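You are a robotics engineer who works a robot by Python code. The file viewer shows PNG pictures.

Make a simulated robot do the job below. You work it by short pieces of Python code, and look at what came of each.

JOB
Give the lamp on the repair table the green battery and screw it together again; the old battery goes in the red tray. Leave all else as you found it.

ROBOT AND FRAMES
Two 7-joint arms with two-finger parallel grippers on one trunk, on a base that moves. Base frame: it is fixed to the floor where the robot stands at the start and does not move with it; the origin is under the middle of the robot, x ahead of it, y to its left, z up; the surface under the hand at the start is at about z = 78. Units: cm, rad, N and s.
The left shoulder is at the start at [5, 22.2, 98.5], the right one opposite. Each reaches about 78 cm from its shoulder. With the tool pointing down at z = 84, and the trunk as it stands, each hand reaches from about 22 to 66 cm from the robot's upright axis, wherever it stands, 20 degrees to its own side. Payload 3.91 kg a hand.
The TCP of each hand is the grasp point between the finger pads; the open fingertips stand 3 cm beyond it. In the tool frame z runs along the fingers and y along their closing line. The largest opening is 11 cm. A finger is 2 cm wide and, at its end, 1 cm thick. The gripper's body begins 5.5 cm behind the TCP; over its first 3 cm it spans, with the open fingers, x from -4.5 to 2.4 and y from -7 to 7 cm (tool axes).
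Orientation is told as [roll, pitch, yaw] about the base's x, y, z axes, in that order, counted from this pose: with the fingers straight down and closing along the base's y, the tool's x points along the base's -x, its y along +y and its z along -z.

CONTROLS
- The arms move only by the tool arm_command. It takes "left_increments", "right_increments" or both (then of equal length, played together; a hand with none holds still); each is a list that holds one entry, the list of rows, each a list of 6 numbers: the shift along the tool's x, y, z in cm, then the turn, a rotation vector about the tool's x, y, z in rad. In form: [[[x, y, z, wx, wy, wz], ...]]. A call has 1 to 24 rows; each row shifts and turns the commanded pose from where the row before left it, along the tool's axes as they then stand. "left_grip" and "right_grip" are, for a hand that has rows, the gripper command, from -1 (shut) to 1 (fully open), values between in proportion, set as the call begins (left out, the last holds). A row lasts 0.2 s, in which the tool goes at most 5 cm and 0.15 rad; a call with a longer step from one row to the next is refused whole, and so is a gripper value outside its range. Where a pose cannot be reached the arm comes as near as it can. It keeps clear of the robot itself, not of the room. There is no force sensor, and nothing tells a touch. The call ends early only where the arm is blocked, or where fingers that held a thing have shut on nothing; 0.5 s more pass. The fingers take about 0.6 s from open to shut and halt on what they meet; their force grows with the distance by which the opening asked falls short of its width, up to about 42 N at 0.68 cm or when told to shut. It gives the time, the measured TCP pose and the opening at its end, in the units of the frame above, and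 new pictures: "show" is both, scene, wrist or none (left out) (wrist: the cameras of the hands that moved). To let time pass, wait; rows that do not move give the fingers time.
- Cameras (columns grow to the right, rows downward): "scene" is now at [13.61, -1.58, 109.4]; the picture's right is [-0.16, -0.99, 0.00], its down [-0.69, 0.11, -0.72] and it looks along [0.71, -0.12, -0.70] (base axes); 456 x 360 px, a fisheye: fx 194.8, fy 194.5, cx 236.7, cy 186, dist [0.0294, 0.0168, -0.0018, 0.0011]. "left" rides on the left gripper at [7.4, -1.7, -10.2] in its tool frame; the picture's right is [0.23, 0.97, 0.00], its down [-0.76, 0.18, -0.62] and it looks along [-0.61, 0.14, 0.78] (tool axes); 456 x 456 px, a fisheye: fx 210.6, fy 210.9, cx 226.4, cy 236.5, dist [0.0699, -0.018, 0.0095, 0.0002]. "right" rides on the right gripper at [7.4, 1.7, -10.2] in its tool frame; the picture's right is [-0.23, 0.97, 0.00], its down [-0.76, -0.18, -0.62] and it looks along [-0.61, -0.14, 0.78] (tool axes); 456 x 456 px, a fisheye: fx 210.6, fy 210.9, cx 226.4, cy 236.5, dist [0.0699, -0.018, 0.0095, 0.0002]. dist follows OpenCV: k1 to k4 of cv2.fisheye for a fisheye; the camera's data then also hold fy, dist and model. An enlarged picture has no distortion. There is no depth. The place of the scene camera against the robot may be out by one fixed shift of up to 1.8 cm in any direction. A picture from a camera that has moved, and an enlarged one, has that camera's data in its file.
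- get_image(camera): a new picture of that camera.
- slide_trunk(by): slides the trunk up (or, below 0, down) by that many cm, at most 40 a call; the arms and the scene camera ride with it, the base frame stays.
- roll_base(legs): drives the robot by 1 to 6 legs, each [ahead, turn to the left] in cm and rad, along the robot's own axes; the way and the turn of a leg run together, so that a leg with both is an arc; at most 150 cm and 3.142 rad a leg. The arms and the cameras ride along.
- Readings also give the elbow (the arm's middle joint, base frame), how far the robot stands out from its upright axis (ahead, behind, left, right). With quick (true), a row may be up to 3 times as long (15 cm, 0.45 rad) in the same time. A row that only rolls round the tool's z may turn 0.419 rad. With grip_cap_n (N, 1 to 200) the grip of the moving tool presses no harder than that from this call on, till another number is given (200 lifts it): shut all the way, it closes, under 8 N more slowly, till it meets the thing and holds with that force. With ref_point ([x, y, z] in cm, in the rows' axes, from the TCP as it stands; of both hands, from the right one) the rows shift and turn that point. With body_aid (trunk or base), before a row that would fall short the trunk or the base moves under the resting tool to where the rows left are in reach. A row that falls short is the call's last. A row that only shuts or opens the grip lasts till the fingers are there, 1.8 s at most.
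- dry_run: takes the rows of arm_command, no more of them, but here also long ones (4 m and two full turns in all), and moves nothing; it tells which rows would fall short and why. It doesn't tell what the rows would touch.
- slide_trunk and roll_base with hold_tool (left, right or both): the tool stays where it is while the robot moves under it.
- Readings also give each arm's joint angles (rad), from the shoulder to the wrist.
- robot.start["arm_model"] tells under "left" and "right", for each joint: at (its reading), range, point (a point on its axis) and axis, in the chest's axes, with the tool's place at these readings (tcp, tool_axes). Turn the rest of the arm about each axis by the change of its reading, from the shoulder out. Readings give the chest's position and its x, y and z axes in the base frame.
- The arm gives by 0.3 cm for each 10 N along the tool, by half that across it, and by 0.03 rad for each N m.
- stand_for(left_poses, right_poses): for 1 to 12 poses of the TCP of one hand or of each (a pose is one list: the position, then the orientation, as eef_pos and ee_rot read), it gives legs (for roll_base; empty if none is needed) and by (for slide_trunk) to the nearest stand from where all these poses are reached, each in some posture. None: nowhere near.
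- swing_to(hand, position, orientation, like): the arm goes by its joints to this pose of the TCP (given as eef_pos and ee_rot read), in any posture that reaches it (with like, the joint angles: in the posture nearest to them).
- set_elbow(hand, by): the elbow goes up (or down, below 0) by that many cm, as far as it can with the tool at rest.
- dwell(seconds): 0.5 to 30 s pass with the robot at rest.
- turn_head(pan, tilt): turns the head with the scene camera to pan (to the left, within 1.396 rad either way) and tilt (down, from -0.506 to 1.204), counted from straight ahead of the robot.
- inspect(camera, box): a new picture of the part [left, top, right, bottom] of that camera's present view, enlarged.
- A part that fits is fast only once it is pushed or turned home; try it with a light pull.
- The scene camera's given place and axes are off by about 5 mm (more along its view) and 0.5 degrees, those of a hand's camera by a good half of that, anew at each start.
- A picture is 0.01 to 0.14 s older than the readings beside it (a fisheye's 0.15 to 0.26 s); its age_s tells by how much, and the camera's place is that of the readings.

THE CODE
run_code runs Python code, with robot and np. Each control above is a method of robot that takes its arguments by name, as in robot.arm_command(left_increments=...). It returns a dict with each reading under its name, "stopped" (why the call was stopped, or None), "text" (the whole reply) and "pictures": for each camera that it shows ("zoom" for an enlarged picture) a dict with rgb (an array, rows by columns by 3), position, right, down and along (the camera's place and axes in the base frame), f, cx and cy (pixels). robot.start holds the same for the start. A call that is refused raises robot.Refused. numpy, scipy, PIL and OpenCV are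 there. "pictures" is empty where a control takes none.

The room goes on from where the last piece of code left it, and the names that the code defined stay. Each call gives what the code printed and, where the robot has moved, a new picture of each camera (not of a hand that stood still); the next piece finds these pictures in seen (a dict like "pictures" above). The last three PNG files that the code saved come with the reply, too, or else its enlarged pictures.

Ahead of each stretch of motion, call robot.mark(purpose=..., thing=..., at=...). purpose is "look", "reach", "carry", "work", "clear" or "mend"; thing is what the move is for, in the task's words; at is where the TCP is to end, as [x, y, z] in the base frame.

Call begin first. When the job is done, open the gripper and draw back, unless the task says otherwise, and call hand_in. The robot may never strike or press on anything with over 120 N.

Request:
begin()

```text
The code runs in /workdir/runs/start0.
clock: 0.0
left_eef_pos: [39.42, 8.41, 95.75]
left_ee_rot: [0.0, 0.0, 0.0]
left_opening: 11.0
left_joint angles: [1.782, 0.476, -1.288, 1.751, 1.838, -1.904, 1.346]
left_elbow: [31.64, 34.11, 104.65]
right_eef_pos: [34.54, -20.84, 102.29]
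right_ee_rot: [-0.001, 0.001, 0.0]
right_opening: 11.0
right_joint angles: [2.032, 0.878, -1.328, 1.902, -1.054, 2.011, -1.962]
right_elbow: [23.3, -43.87, 107.9]
trunk travel left (down, up): [-22.7, 25.5]
robot x, y, heading: [0.36, -0.31, -0.0]
stands out: [44.0, 29.3, 40.6, 50.5]
chest position: [0.1, -0.07, 98.53]
chest axes: [[1.0, 0.0, 0.0], [0.0, 1.0, 0.0], [0.0, 0.0, 1.0]]
head pan, tilt: [-0.162, 0.771]
at 0 s; pictures: scene, right, left
```

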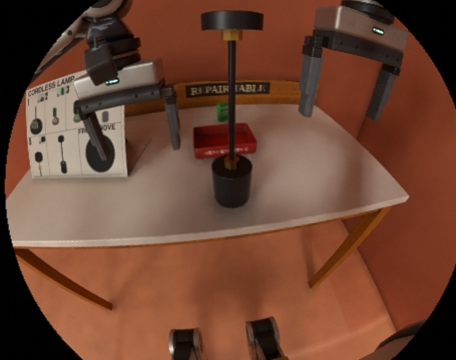

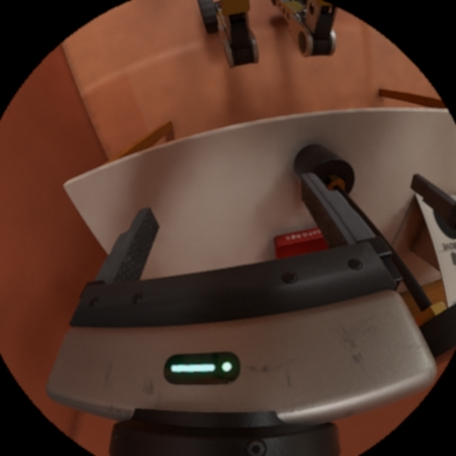

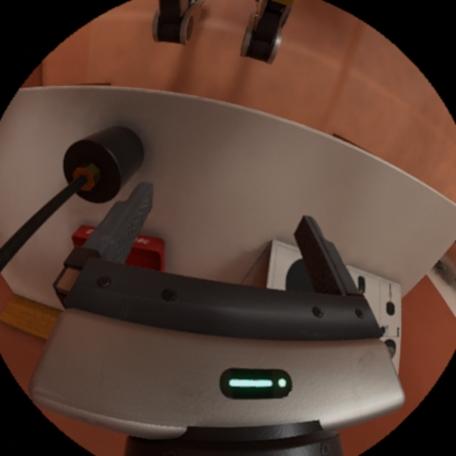

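```python
from PIL import Image
def sv(r,name,key='zoom'):
    Image.fromarray(r['pictures'][key]['rgb'].astype(np.uint8)).save(name)
a=robot.inspect(camera='scene',box=[15,65,145,195]); sv(a,'a.png')
b=robot.inspect(camera='scene',box=[170,90,300,220]); sv(b,'b.png')
c=robot.inspect(camera='scene',box=[170,0,300,130]); sv(c,'c.png')
print(a['text']); print({k:v for k,v in a['pictures']['zoom'].items() if k!='rgb'}, a['pictures']['zoom']['rgb'].shape)
print(robot.start.keys()); print(robot.start['arm_model'])
```

```text
1.05 times; it has an f, cx and cy of its own
{'position': array([ 13.61,  -1.58, 109.4 ]), 'right': array([-0.1622, -0.9868,  0.    ]), 'down': array([-0.688 ,  0.1131, -0.7169]), 'along': array([ 0.7074, -0.1162, -0.6972]), 'f': 205.4, 'cx': 440.3, 'cy': 440.3, 'age_s': 0.204} (456, 456, 3)
dict_keys(['stopped', 'text', 'clock', 'left_eef_pos', 'left_ee_rot', 'left_opening', 'left_joint angles', 'left_elbow', 'right_eef_pos', 'right_ee_rot', 'right_opening', 'right_joint angles', 'right_elbow', 'trunk travel left (down, up)', 'robot x, y, heading', 'stands out', 'chest position', 'chest axes', 'head pan, tilt', 'pictures', 'arm_model'])
{'left': {'at': [1.78216, 0.477, -1.28753, 1.75109, 1.83748, -1.90363, 1.34652], 'range': [[-1.15192, 2.96706], [-0.40143, 2.56563], [-2.56563, 2.56563], [0.03491, 2.51327], [-2.86234, 2.86234], [-2.00713, 2.00713], [-3.00197, 3.00197]], 'point': [[5.0, 15.78, 0.0], [5.0, 22.22, 0.0], [12.75, 26.32, 1.66], [31.59, 34.18, 6.28], [35.38, 26.29, 9.78], [39.5, 8.24, 16.18], [39.5, 8.24, 10.68]], 'axis': [[0.0, -1.0, 0.0], [-0.2097, 0.0, 0.9778], [-0.8686, -0.4592, -0.1863], [0.3269, -0.2483, -0.9119], [-0.2107, 0.9214, -0.3264], [-0.9749, -0.2228, 0.0003], [0.0004, -0.0002, 1.0]], 'slides': [False, False, False, False, False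, False, False], 'tcp': [39.5, 8.25, -2.82], 'tool_axes': [[-1.0, -0.0003, 0.0004], [-0.0003, 1.0, 0.0002], [-0.0004, 0.0002, -1.0]]}, 'right': {'at': [2.03226, 0.87825, -1.3282, 1.90241, -1.05383, 2.00992, -1.96227], 'range': [[-1.15192, 2.96706], [-0.40143, 2.56563], [-2.56563, 2.56563], [0.03491, 2.51327], [-2.86234, 2.86234], [-2.00713, 2.00713], [-3.00197, 3.00197]], 'point': [[5.0, -15.78, 0.0], [5.0, -22.22, 0.0], [10.1, -29.1, 2.54], [23.14, -43.89, 9.56], [27.77, -37.23, 14.37], [34.53, -20.85, 22.7], [34.53, -20.84, 17.2]], 'axis': [[0.0, -1.0, 0.0], [0.4453, 0.0, -0.8954], [0.5717, -0.7696, 0.2843], [-0.5978, -0.1534, 0.7869], [0.3452, 0.8366, 0.4253], [-0.9244, 0.3813, 0.0002], [-0.0002, 0.0002, -1.0]], 'slides': [False, False, False, False, False, False, False], 'tcp': [34.52, -20.84, 3.7], 'tool_axes': [[-1.0, -0.0003, 0.0002], [-0.0003, 1.0, 0.0002], [-0.0002, 0.0002, -1.0]]}}
at 0 s; pictures: a.png, b.png, c.png
```

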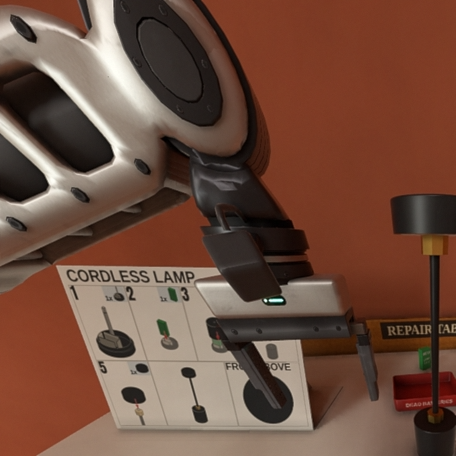

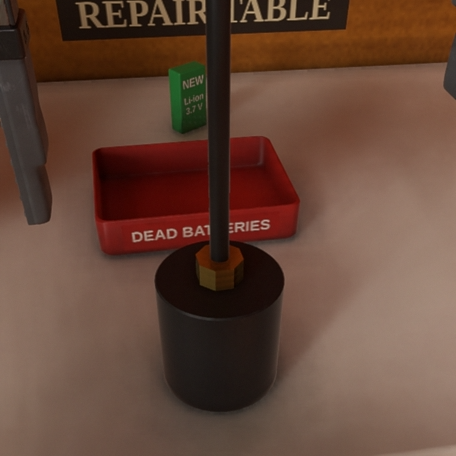

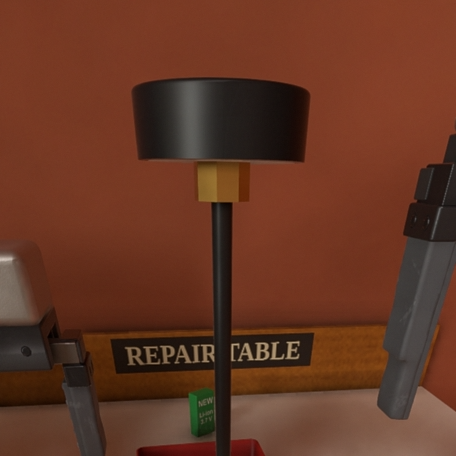

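```python
a=robot.inspect(camera='scene',box=[25,85,75,135]); sv(a,'a.png')
b=robot.inspect(camera='scene',box=[25,130,75,180]); sv(b,'b.png')
c=robot.inspect(camera='scene',box=[70,105,135,180]); sv(c,'c.png')
print(a['text'],b['text'],c['text'])
```

```text
1.30 times; it has an f, cx and cy of its own 3.33 times; it has an f, cx and cy of its own 3.85 times; it has an f, cx and cy of its own
at 0 s; pictures: a.png, b.png, c.png
```

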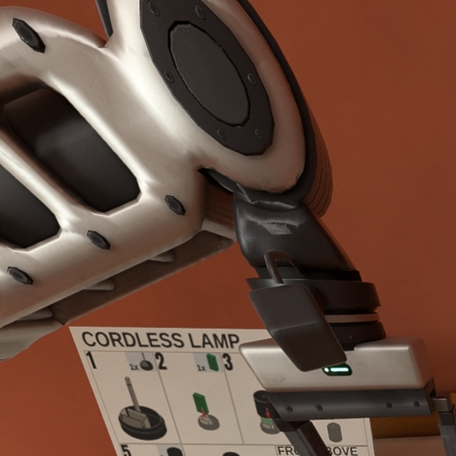

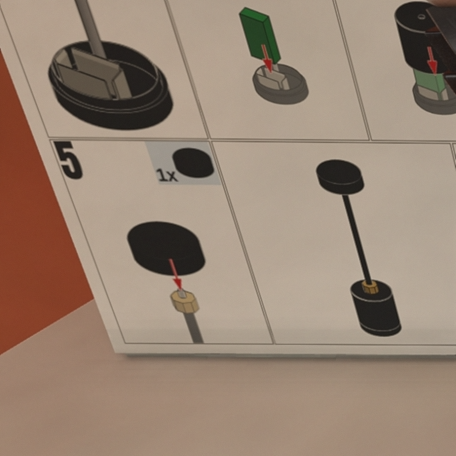

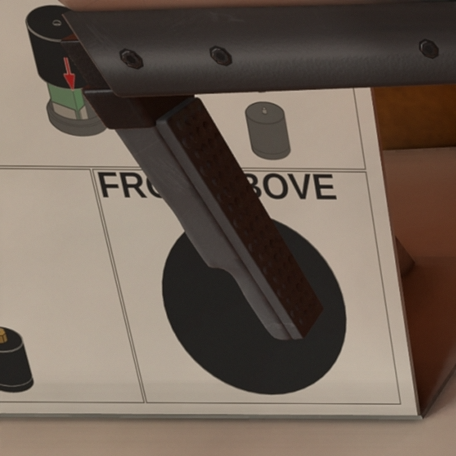

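```python
a=robot.inspect(camera='scene',box=[27,113,47,137]); sv(a,'a.png')
b=robot.inspect(camera='scene',box=[45,105,68,130]); sv(b,'b.png')
c=robot.inspect(camera='left',box=[330,260,410,370]); sv(c,'c.png')
print(a['text'],b['text'],c['text'])
```

```text
6.43 times; it has an f, cx and cy of its own 6.85 times; it has an f, cx and cy of its own 2.63 times; it has an f, cx and cy of its own
at 0 s; pictures: a.png, b.png, c.png
```

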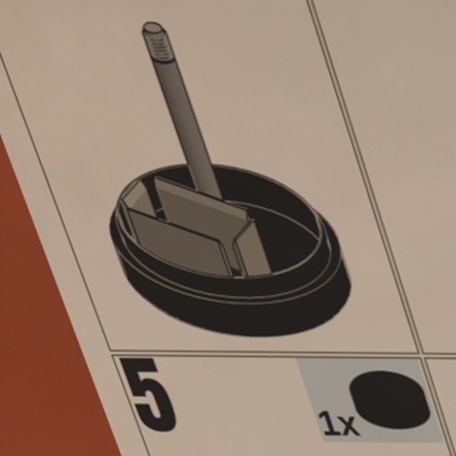

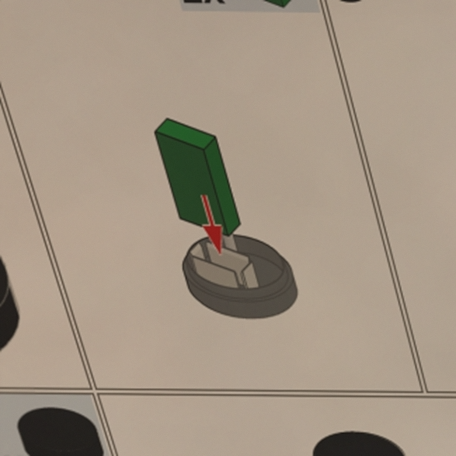

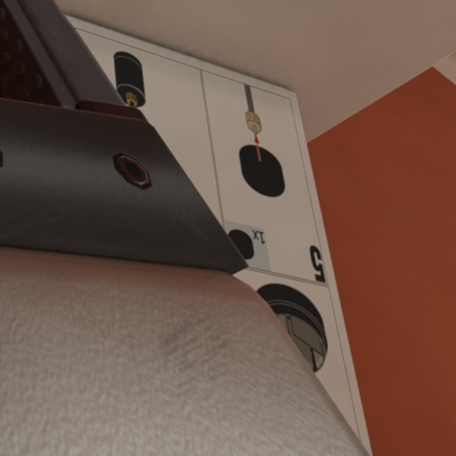

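```python
a=robot.inspect(camera='scene',box=[202,150,262,210]); sv(a,'a.png')
b=robot.inspect(camera='left',box=[55,115,150,210]); sv(b,'b.png')
c=robot.inspect(camera='right',box=[285,135,360,210]); sv(c,'c.png')
Z={}
for n,r in zip('abc',(a,b,c)):
    Z[n]=r['pictures']['zoom']
    print(r['text'],{k:v for k,v in Z[n].items() if k!='rgb'})
for k,p in robot.start['pictures'].items(): print(k,{k:v for k,v in p.items() if k!='rgb'})
```

```text
7.47 times; it has an f, cx and cy of its own {'position': array([ 13.61,  -1.58, 109.4 ]), 'right': array([-0.1622, -0.9868,  0.    ]), 'down': array([-0.688 ,  0.1131, -0.7169]), 'along': array([ 0.7074, -0.1162, -0.6972]), 'f': 1454.6, 'cx': 264.0, 'cy': 274.2, 'age_s': 0.204}
2.88 times; it has an f, cx and cy of its own {'position': array([ 32.04,   6.53, 106.07]), 'right': array([-2.277e-01,  9.738e-01, -8.000e-04]), 'down': array([0.7621, 0.1787, 0.6224]), 'along': array([ 0.6062,  0.141 , -0.7828]), 'f': 606.1, 'cx': 684.7, 'cy': 509.6, 'age_s': 0.214}
4.48 times; it has an f, cx and cy of its own {'position': array([ 27.26, -19.  , 112.31]), 'right': array([0.2266, 0.974 , 0.0018]), 'down': array([ 0.762 , -0.1785,  0.6225]), 'along': array([ 0.6066, -0.1397, -0.7826]), 'f': 942.8, 'cx': -269.4, 'cy': 563.7, 'age_s': 0.202}
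scene {'position': array([ 13.61,  -1.58, 109.4 ]), 'right': array([-0.1622, -0.9868,  0.    ]), 'down': array([-0.688 ,  0.1131, -0.7169]), 'along': array([ 0.7074, -0.1162, -0.6972]), 'f': 194.8, 'cx': 236.7, 'cy': 186.0, 'fy': 194.5, 'dist': array([ 0.0294,  0.0168, -0.0018,  0.0011]), 'model': 'fisheye', 'age_s': 0.204}
right {'position': array([ 27.26, -19.  , 112.31]), 'right': array([0.2266, 0.974 , 0.0018]), 'down': array([ 0.762 , -0.1785,  0.6225]), 'along': array([ 0.6066, -0.1397, -0.7826]), 'f': 210.6, 'cx': 226.4, 'cy': 236.5, 'fy': 210.9, 'dist': array([ 0.0699, -0.018 ,  0.0095,  0.0002]), 'model': 'fisheye', 'age_s': 0.202}
left {'position': array([ 32.04,   6.53, 106.07]), 'right': array([-2.277e-01,  9.738e-01, -8.000e-04]), 'down': array([0.7621, 0.1787, 0.6224]), 'along': array([ 0.6062,  0.141 , -0.7828]), 'f': 210.6, 'cx': 226.4, 'cy': 236.5, 'fy': 210.9, 'dist': array([ 0.0699, -0.018 ,  0.0095,  0.0002]), 'model': 'fisheye', 'age_s': 0.214}
at 0 s; pictures: a.png, b.png, c.png
```

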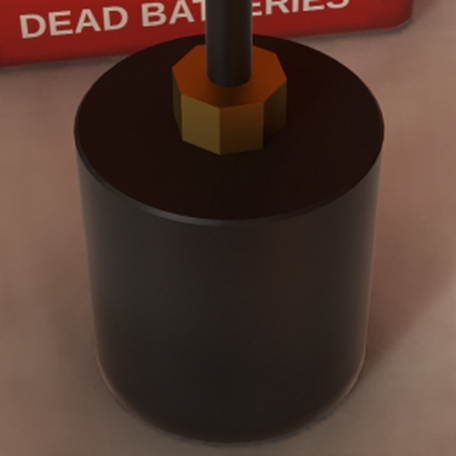

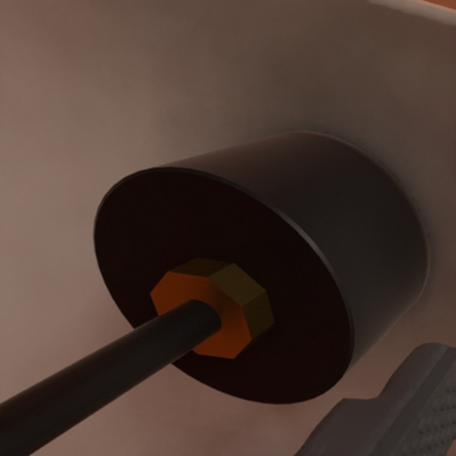

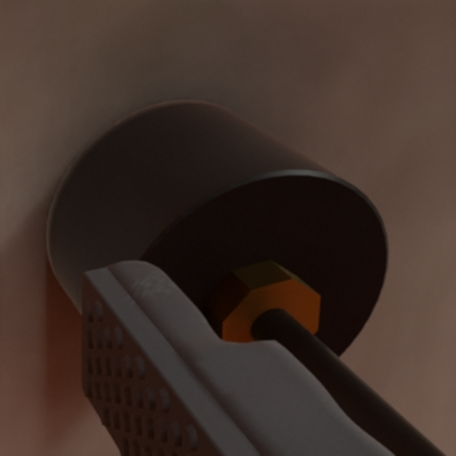

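```python
import cv2
from scipy.spatial.transform import Rotation as Rot
from scipy.optimize import least_squares
def ray(p,u,v):
    if p.get('model')=='fisheye':
        K=np.array([[p['f'],0,p['cx']],[0,p['fy'],p['cy']],[0,0,1.]])
        x,y=cv2.fisheye.undistortPoints(np.array([[[u,v]]],float),K,np.array(p['dist'],float))[0,0]
    else:
        x=(u-p['cx'])/p['f']; y=(v-p['cy'])/p['f']
    d=x*np.array(p['right'])+y*np.array(p['down'])+np.array(p['along'])
    return np.array(p['position'],float),d/np.linalg.norm(d)
def proj(p,X):
    X=np.atleast_2d(np.array(X,float))-np.array(p['position'])
    c=np.stack([X@np.array(p['right']),X@np.array(p['down']),X@np.array(p['along'])],1)
    if p.get('model')=='fisheye':
        r=np.hypot(c[:,0],c[:,1]); th=np.arctan2(r,c[:,2]); k=p['dist']
        td=th*(1+k[0]*th**2+k[1]*th**4+k[2]*th**6+k[3]*th**8)
        return np.stack([p['f']*td*c[:,0]/np.maximum(r,1e-9)+p['cx'],p['fy']*td*c[:,1]/np.maximum(r,1e-9)+p['cy']],1)
    return np.stack([p['f']*c[:,0]/c[:,2]+p['cx'],p['f']*c[:,1]/c[:,2]+p['cy']],1)
def tri(obs):
    A=np.zeros((3,3));b=np.zeros(3);R=[]
    for p,u,v in obs:
        o,d=ray(p,u,v);M=np.eye(3)-np.outer(d,d);A+=M;b+=M@o;R.append((o,M))
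    X=np.linalg.solve(A,b)
    return X,[float(np.linalg.norm(M@(X-o))) for o,M in R]
def onz(p,u,v,z):
    o,d=ray(p,u,v);return o+d*(z-o[2])/d[2]
np.set_printoptions(precision=3,suppress=True)
print(tri([(Z['a'],229,77),(Z['b'],203,316),(Z['c'],270,326)]))
print(tri([(Z['b'],203,316),(Z['c'],270,326)]))
def bright(p,g=0.55,s=2):
    im=(255*(p['rgb']/255.)**g).astype(np.uint8)
    return cv2.resize(im,None,fx=s,fy=s,interpolation=cv2.INTER_CUBIC)
for n in 'abc': Image.fromarray(bright(Z[n])).save(n+'.png')
```

```text
(array([42.146, -6.133, 87.626]), [0.7986908604589957, 0.2564627772289732, 0.7285681252435561])
(array([42.124, -6.589, 87.264]), [0.2970466725628007, 0.2970466725628067])
at 0 s; pictures: a.png, b.png, c.png
```

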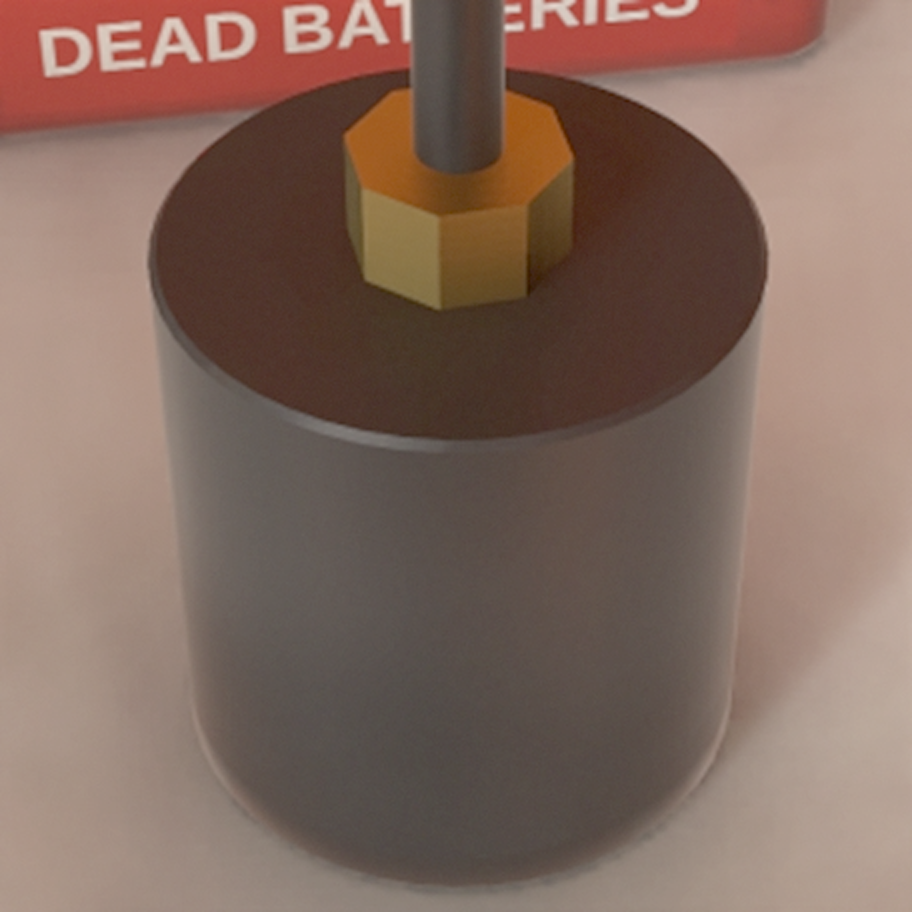

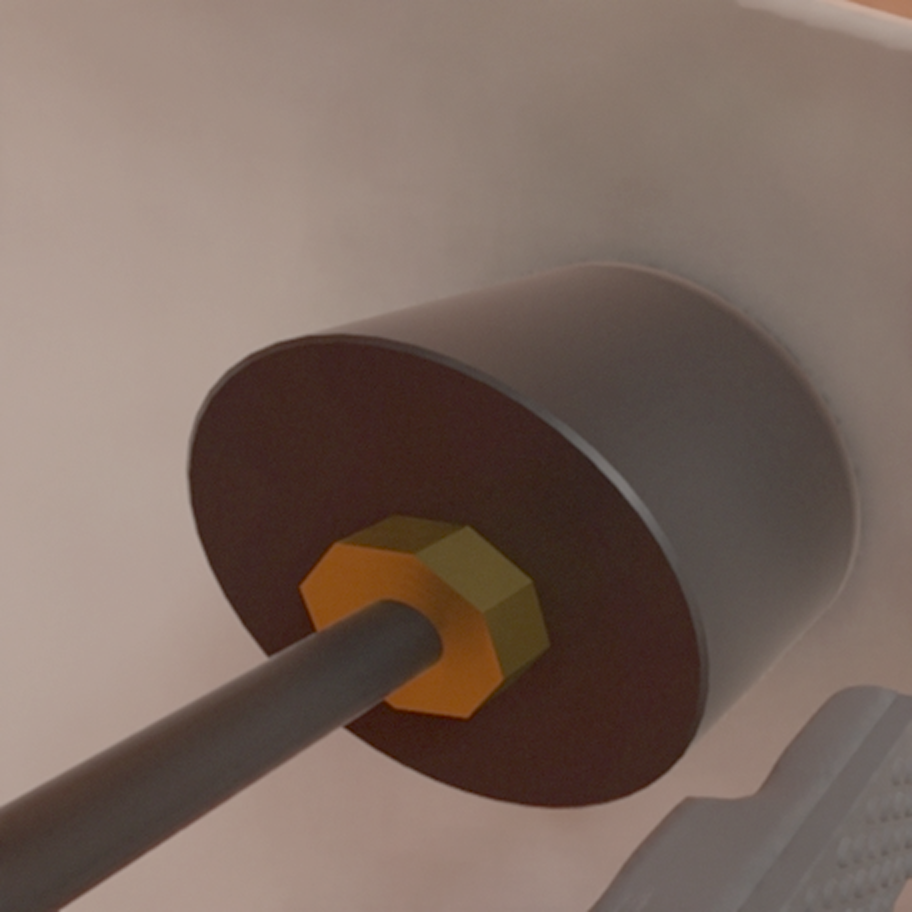

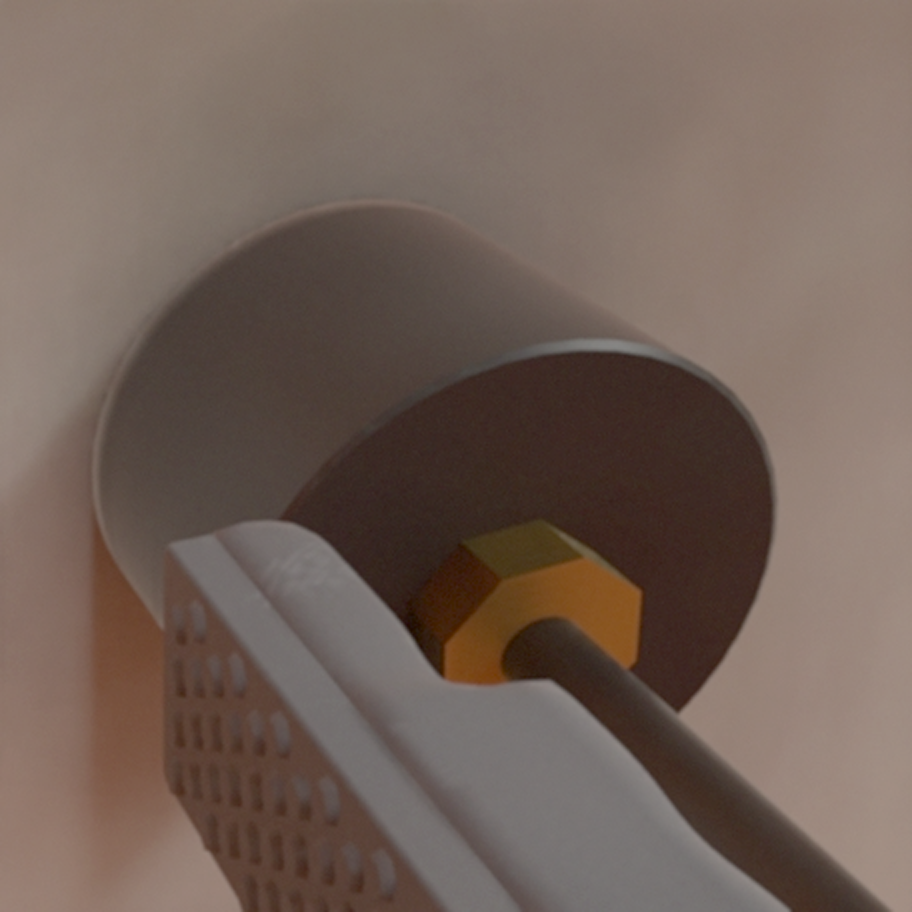

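```python
def adj(p,d):
    # d: shift in camera axes(3), rotvec in camera axes(3)
    q=dict(p); M=np.stack([p['right'],p['down'],p['along']],1)
    q['position']=np.array(p['position'])+M@d[:3]
    M2=M@Rot.from_rotvec(d[3:6]).as_matrix()
    q['right'],q['down'],q['along']=M2.T
    return q
top={'a':[(149,260),(767,255),(200,152),(300,92),(620,95),(720,160),(455,445),(250,392),(680,385)],
 'b':[(189,470),(215,385),(320,336),(450,365),(560,424),(650,522),(705,660),(690,750),(560,806),(430,775),(350,727),(270,655),(210,555)],
 'c':[(590,343),(700,370),(760,440),(776,510),(750,615),(690,700),(450,380),(350,445),(290,515)]}
bot={'a':[(455,885),(300,850),(620,850),(200,735),(725,725)],'b':[(610,263),(700,285),(790,360),(850,465),(858,530),(845,590)],'c':[(370,200),(260,232),(170,310),(110,400),(94,470),(105,540)]}
for n in 'abc':
    for pts,z in (({'a':[(345,137),(364,188),(440,215),(528,204),(574,160),(553,108),(390,92)],'b':[(337,543),(415,554),(483,614),(503,681),(468,717),(392,708),(300,588)],'c':[(501,578),(585,558),(641,591),(637,657),(445,642)]}[n],87.4),):
        P=np.array([onz(Z[n],(u-.5)/2,(v-.5)/2,z) for u,v in pts])
        r=least_squares(lambda x:np.hypot(P[:,0]-x[0],P[:,1]-x[1])-x[2],[42,-6,1.4]).x
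        print(n,r,np.degrees(np.arctan2(P[:,1]-r[1],P[:,0]-r[0])))
    for nm,pts,z in (('top',top[n],86),('bot',bot[n],78)):
        P=np.array([onz(Z[n],(u-.5)/2,(v-.5)/2,z) for u,v in pts])
        r=least_squares(lambda x:np.hypot(P[:,0]-x[0],P[:,1]-x[1])-x[2],[42,-6,4]).x
        print('  ',nm,r)
a=robot.inspect(camera='scene',box=[290,60,400,130]); Z['rf']=a['pictures']['zoom']
b=robot.inspect(camera='scene',box=[95,100,190,170]); Z['lf']=b['pictures']['zoom']
c=robot.inspect(camera='scene',box=[195,5,270,50]); Z['head']=c['pictures']['zoom']
for n,k in zip('abc',('rf','lf','head')): Image.fromarray(bright(Z[k])).save(n+'.png')
```

```text
a [43.293 -5.569  1.465] [  73.455  117.639  162.183 -153.53  -111.101  -65.117   28.936]
   top [43.151 -5.493  3.944]
   bot [42.918 -5.406  3.962]
b [42.434 -6.653  1.442] [-154.505  160.801  116.326   71.177   28.187  -19.982 -107.445]
   top [42.353 -6.554  3.837]
   bot [42.49  -6.723  3.989]
c [41.702 -6.738  1.401] [-153.127  161.359  116.859   74.241 -109.758]
   top [41.637 -6.706  3.708]
   bot [41.929 -6.457  3.973]
at 0 s; pictures: a.png, b.png, c.png
```

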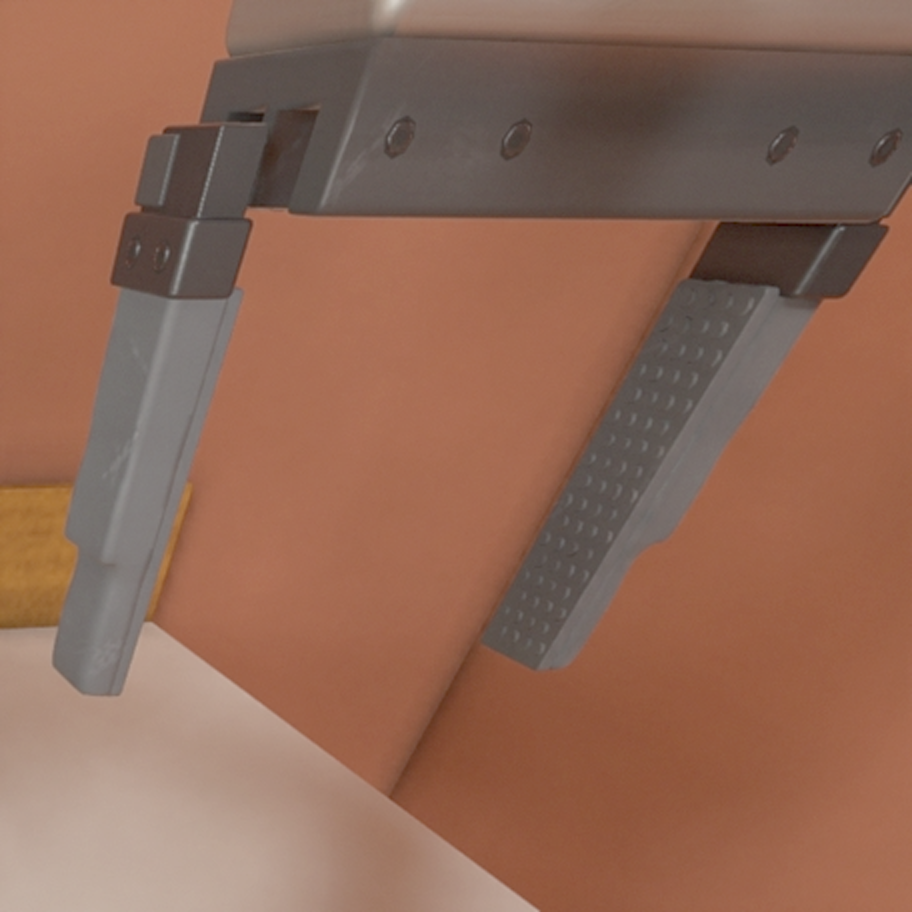

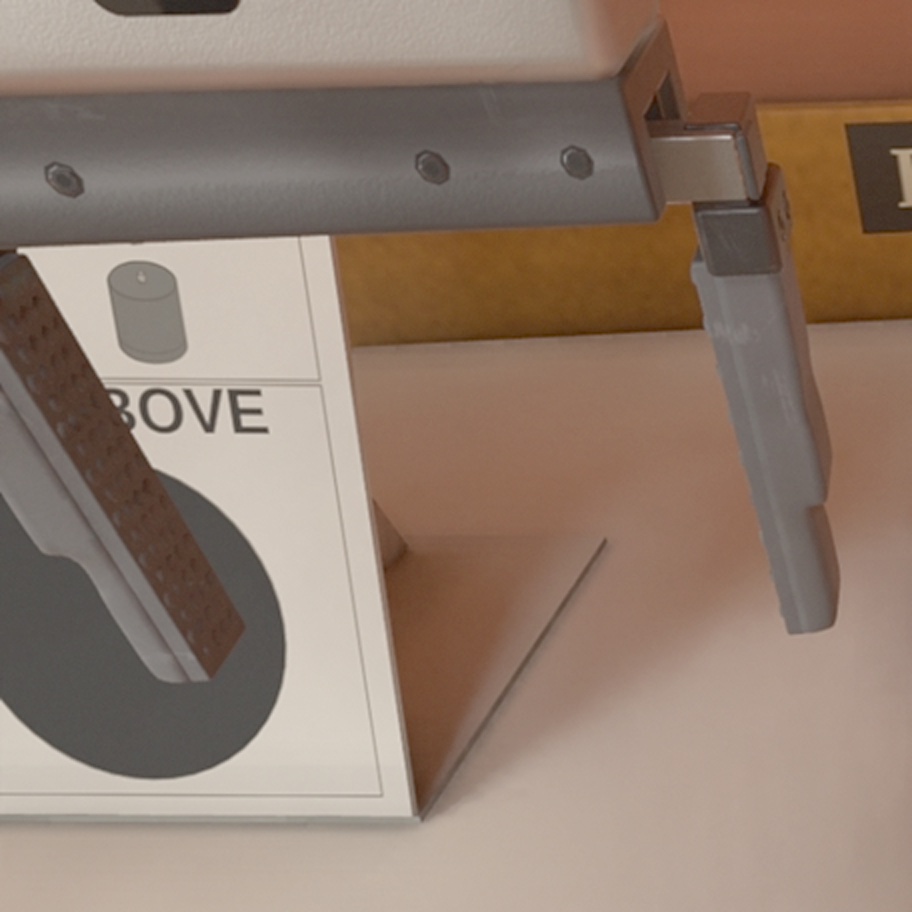

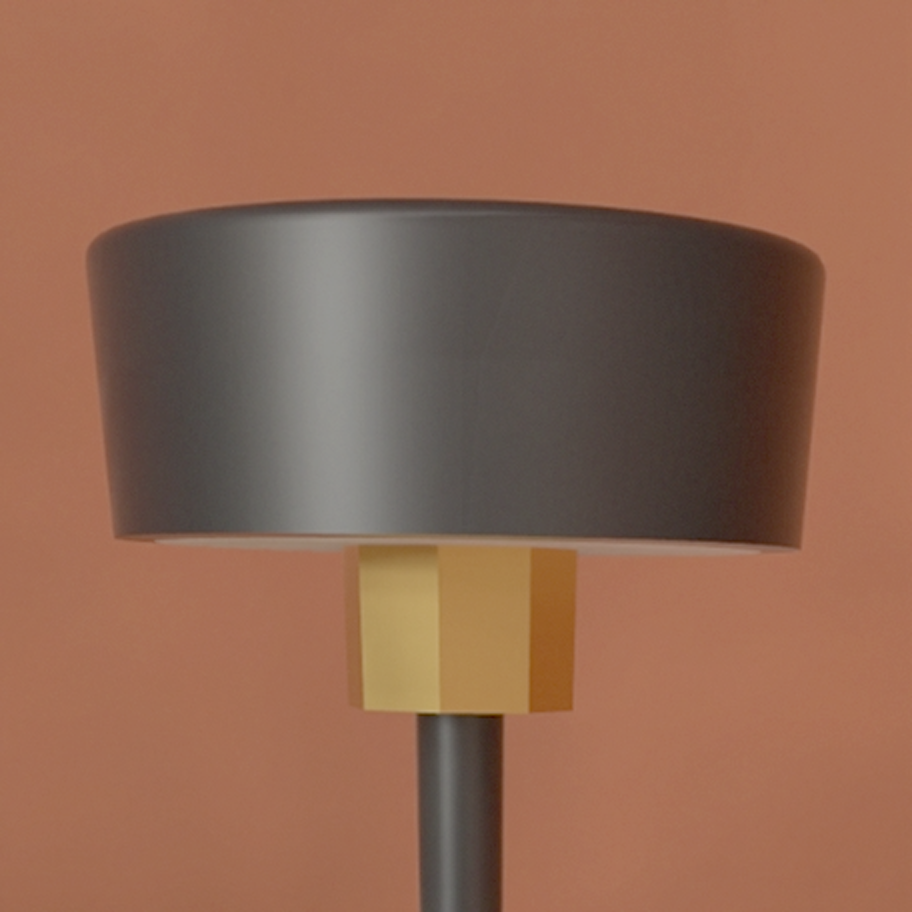

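```python
def zoom(cam,box,key=None,name=None,g=0.6,s=2):
    p=robot.inspect(camera=cam,box=[int(x) for x in box])['pictures']['zoom']
    if key: Z[key]=p
    if name: Image.fromarray(bright(p,g,s)).save(name)
    return p
ims=[]
for k,cam,box in (('L1','left',[115,170,165,220]),('L2','left',[280,205,330,255]),('R1','right',[120,195,170,245]),('R2','right',[288,160,338,210])):
    ims.append(bright(zoom(cam,box,k),0.55,1))
Image.fromarray(np.vstack([np.hstack(ims[:2]),np.hstack(ims[2:])])).save('a.png')
zoom('left',[80,230,370,360],'Lb','b.png'); zoom('right',[70,220,390,340],'Rb','c.png')
S0=robot.start
def Rof(rpy): return Rot.from_euler('xyz',rpy).as_matrix()@np.diag([-1.,1,-1])
def pose(r,h): return np.array(r[h+'_eef_pos'],float),Rof(r[h+'_ee_rot'])
for k,h in (('L1','left'),('L2','left'),('R1','right'),('R2','right')):
    p,R=pose(S0,h); y=-5.5 if k[1]=='1' else 5.5
    print(k,proj(Z[k],[p+R@[1,y,3],p+R@[-1,y,3]]).ravel())
for k,h in (('rf','right'),('lf','left')):
    p,R=pose(S0,h)
    print(k,2*proj(Z[k],[p+R@[x,y,3] for y in (-5.5,5.5) for x in (1,-1)]).ravel())
```

```text
L1 [359.518 102.812 357.584 299.669]
L2 [194.785  52.728 102.285 224.691]
R1 [274.22  147.993 367.838 319.736]
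R2 [102.942 187.926 103.618 384.57 ]
rf [555.687 692.604 497.924 662.226 156.477 723.848 119.074 690.042]
lf [844.623 672.759 848.75  622.013 299.006 723.165 330.144 667.686]
at 0 s; pictures: a.png, b.png, c.png
```

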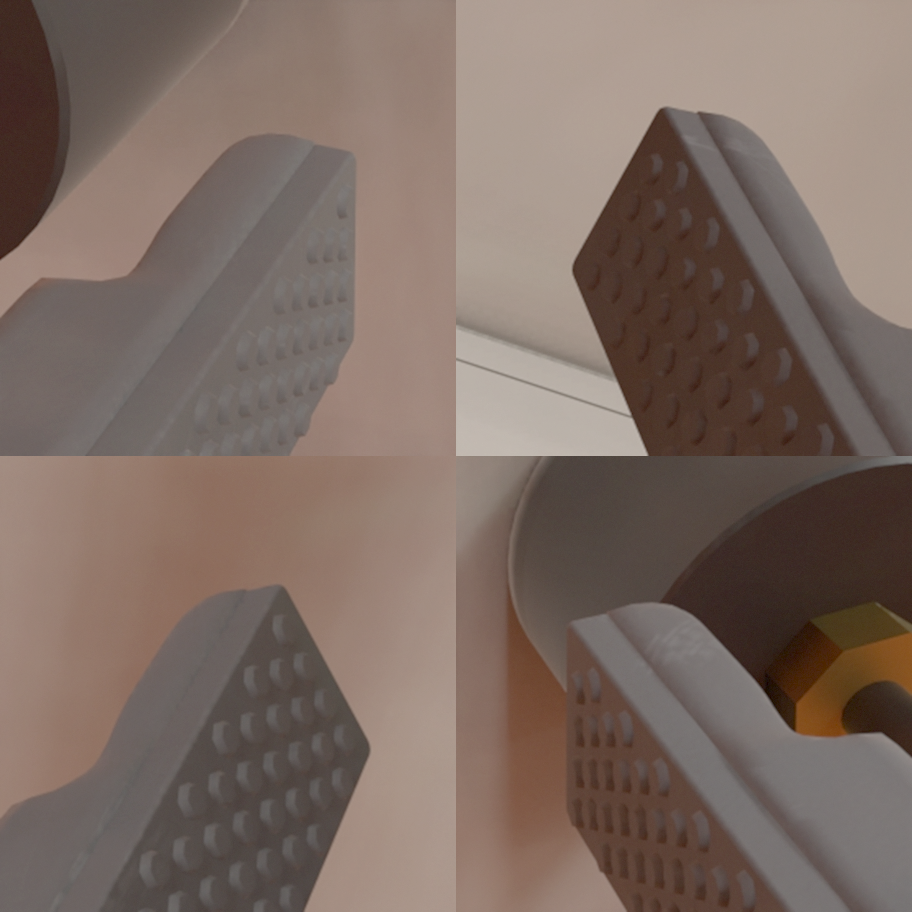

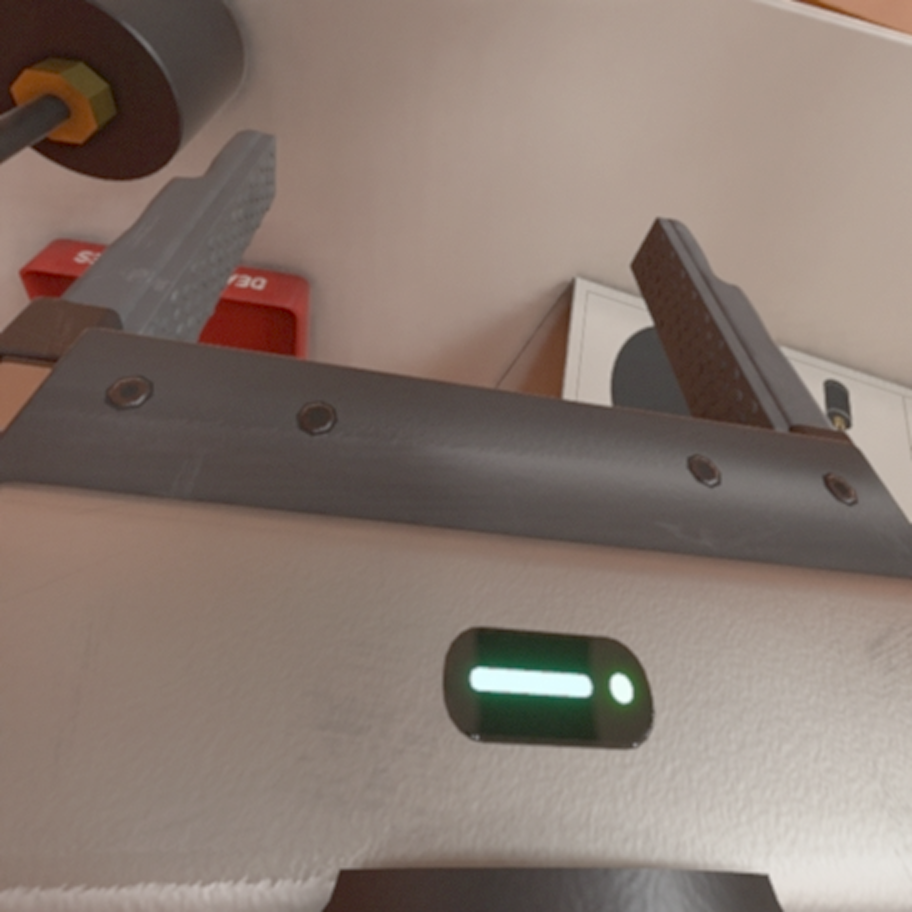

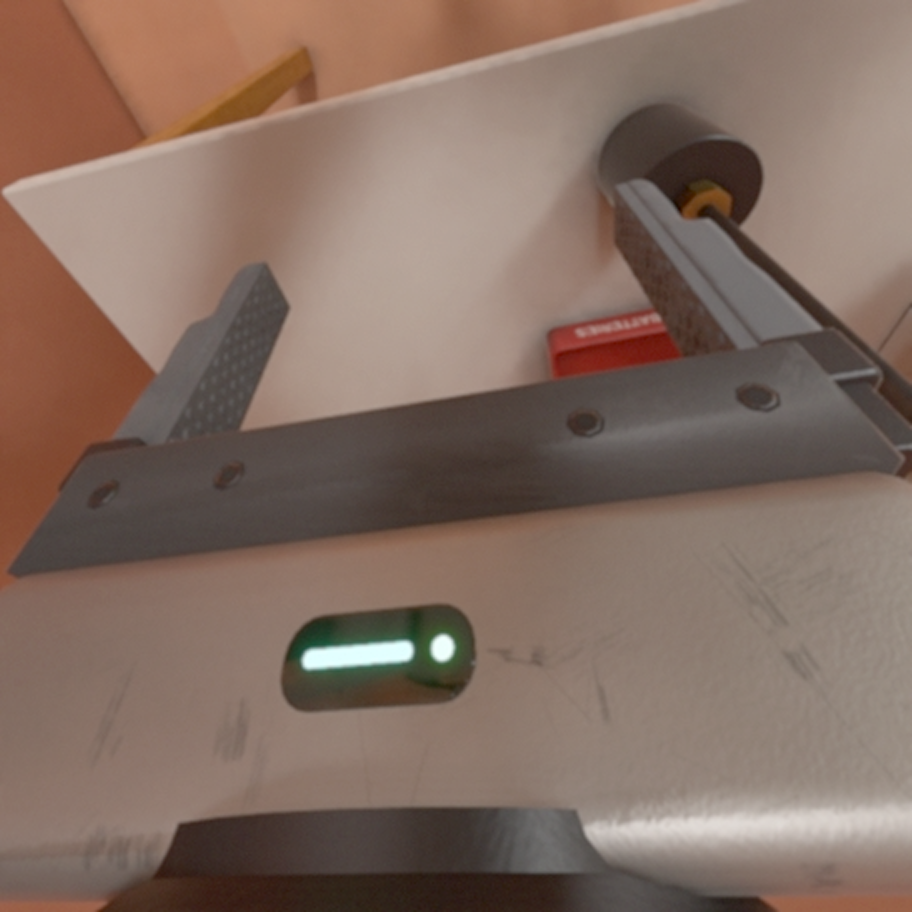

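```python
ims=[]
for k,cam,box in (('tc_s','scene',[392,182,422,212]),('tc_r','right',[52,170,82,200]),('cc_s','scene',[115,162,145,192]),('cc_l','left',[258,228,288,258])):
    ims.append(bright(zoom(cam,box,k),0.7,1))
Image.fromarray(np.vstack([np.hstack(ims[:2]),np.hstack(ims[2:])])).save('a.png')
zoom('scene',[188,98,263,165],'tray','b.png')
zoom('scene',[210,99,236,125],'gb','c.png')
```

```text
at 0 s; pictures: a.png, b.png, c.png
```

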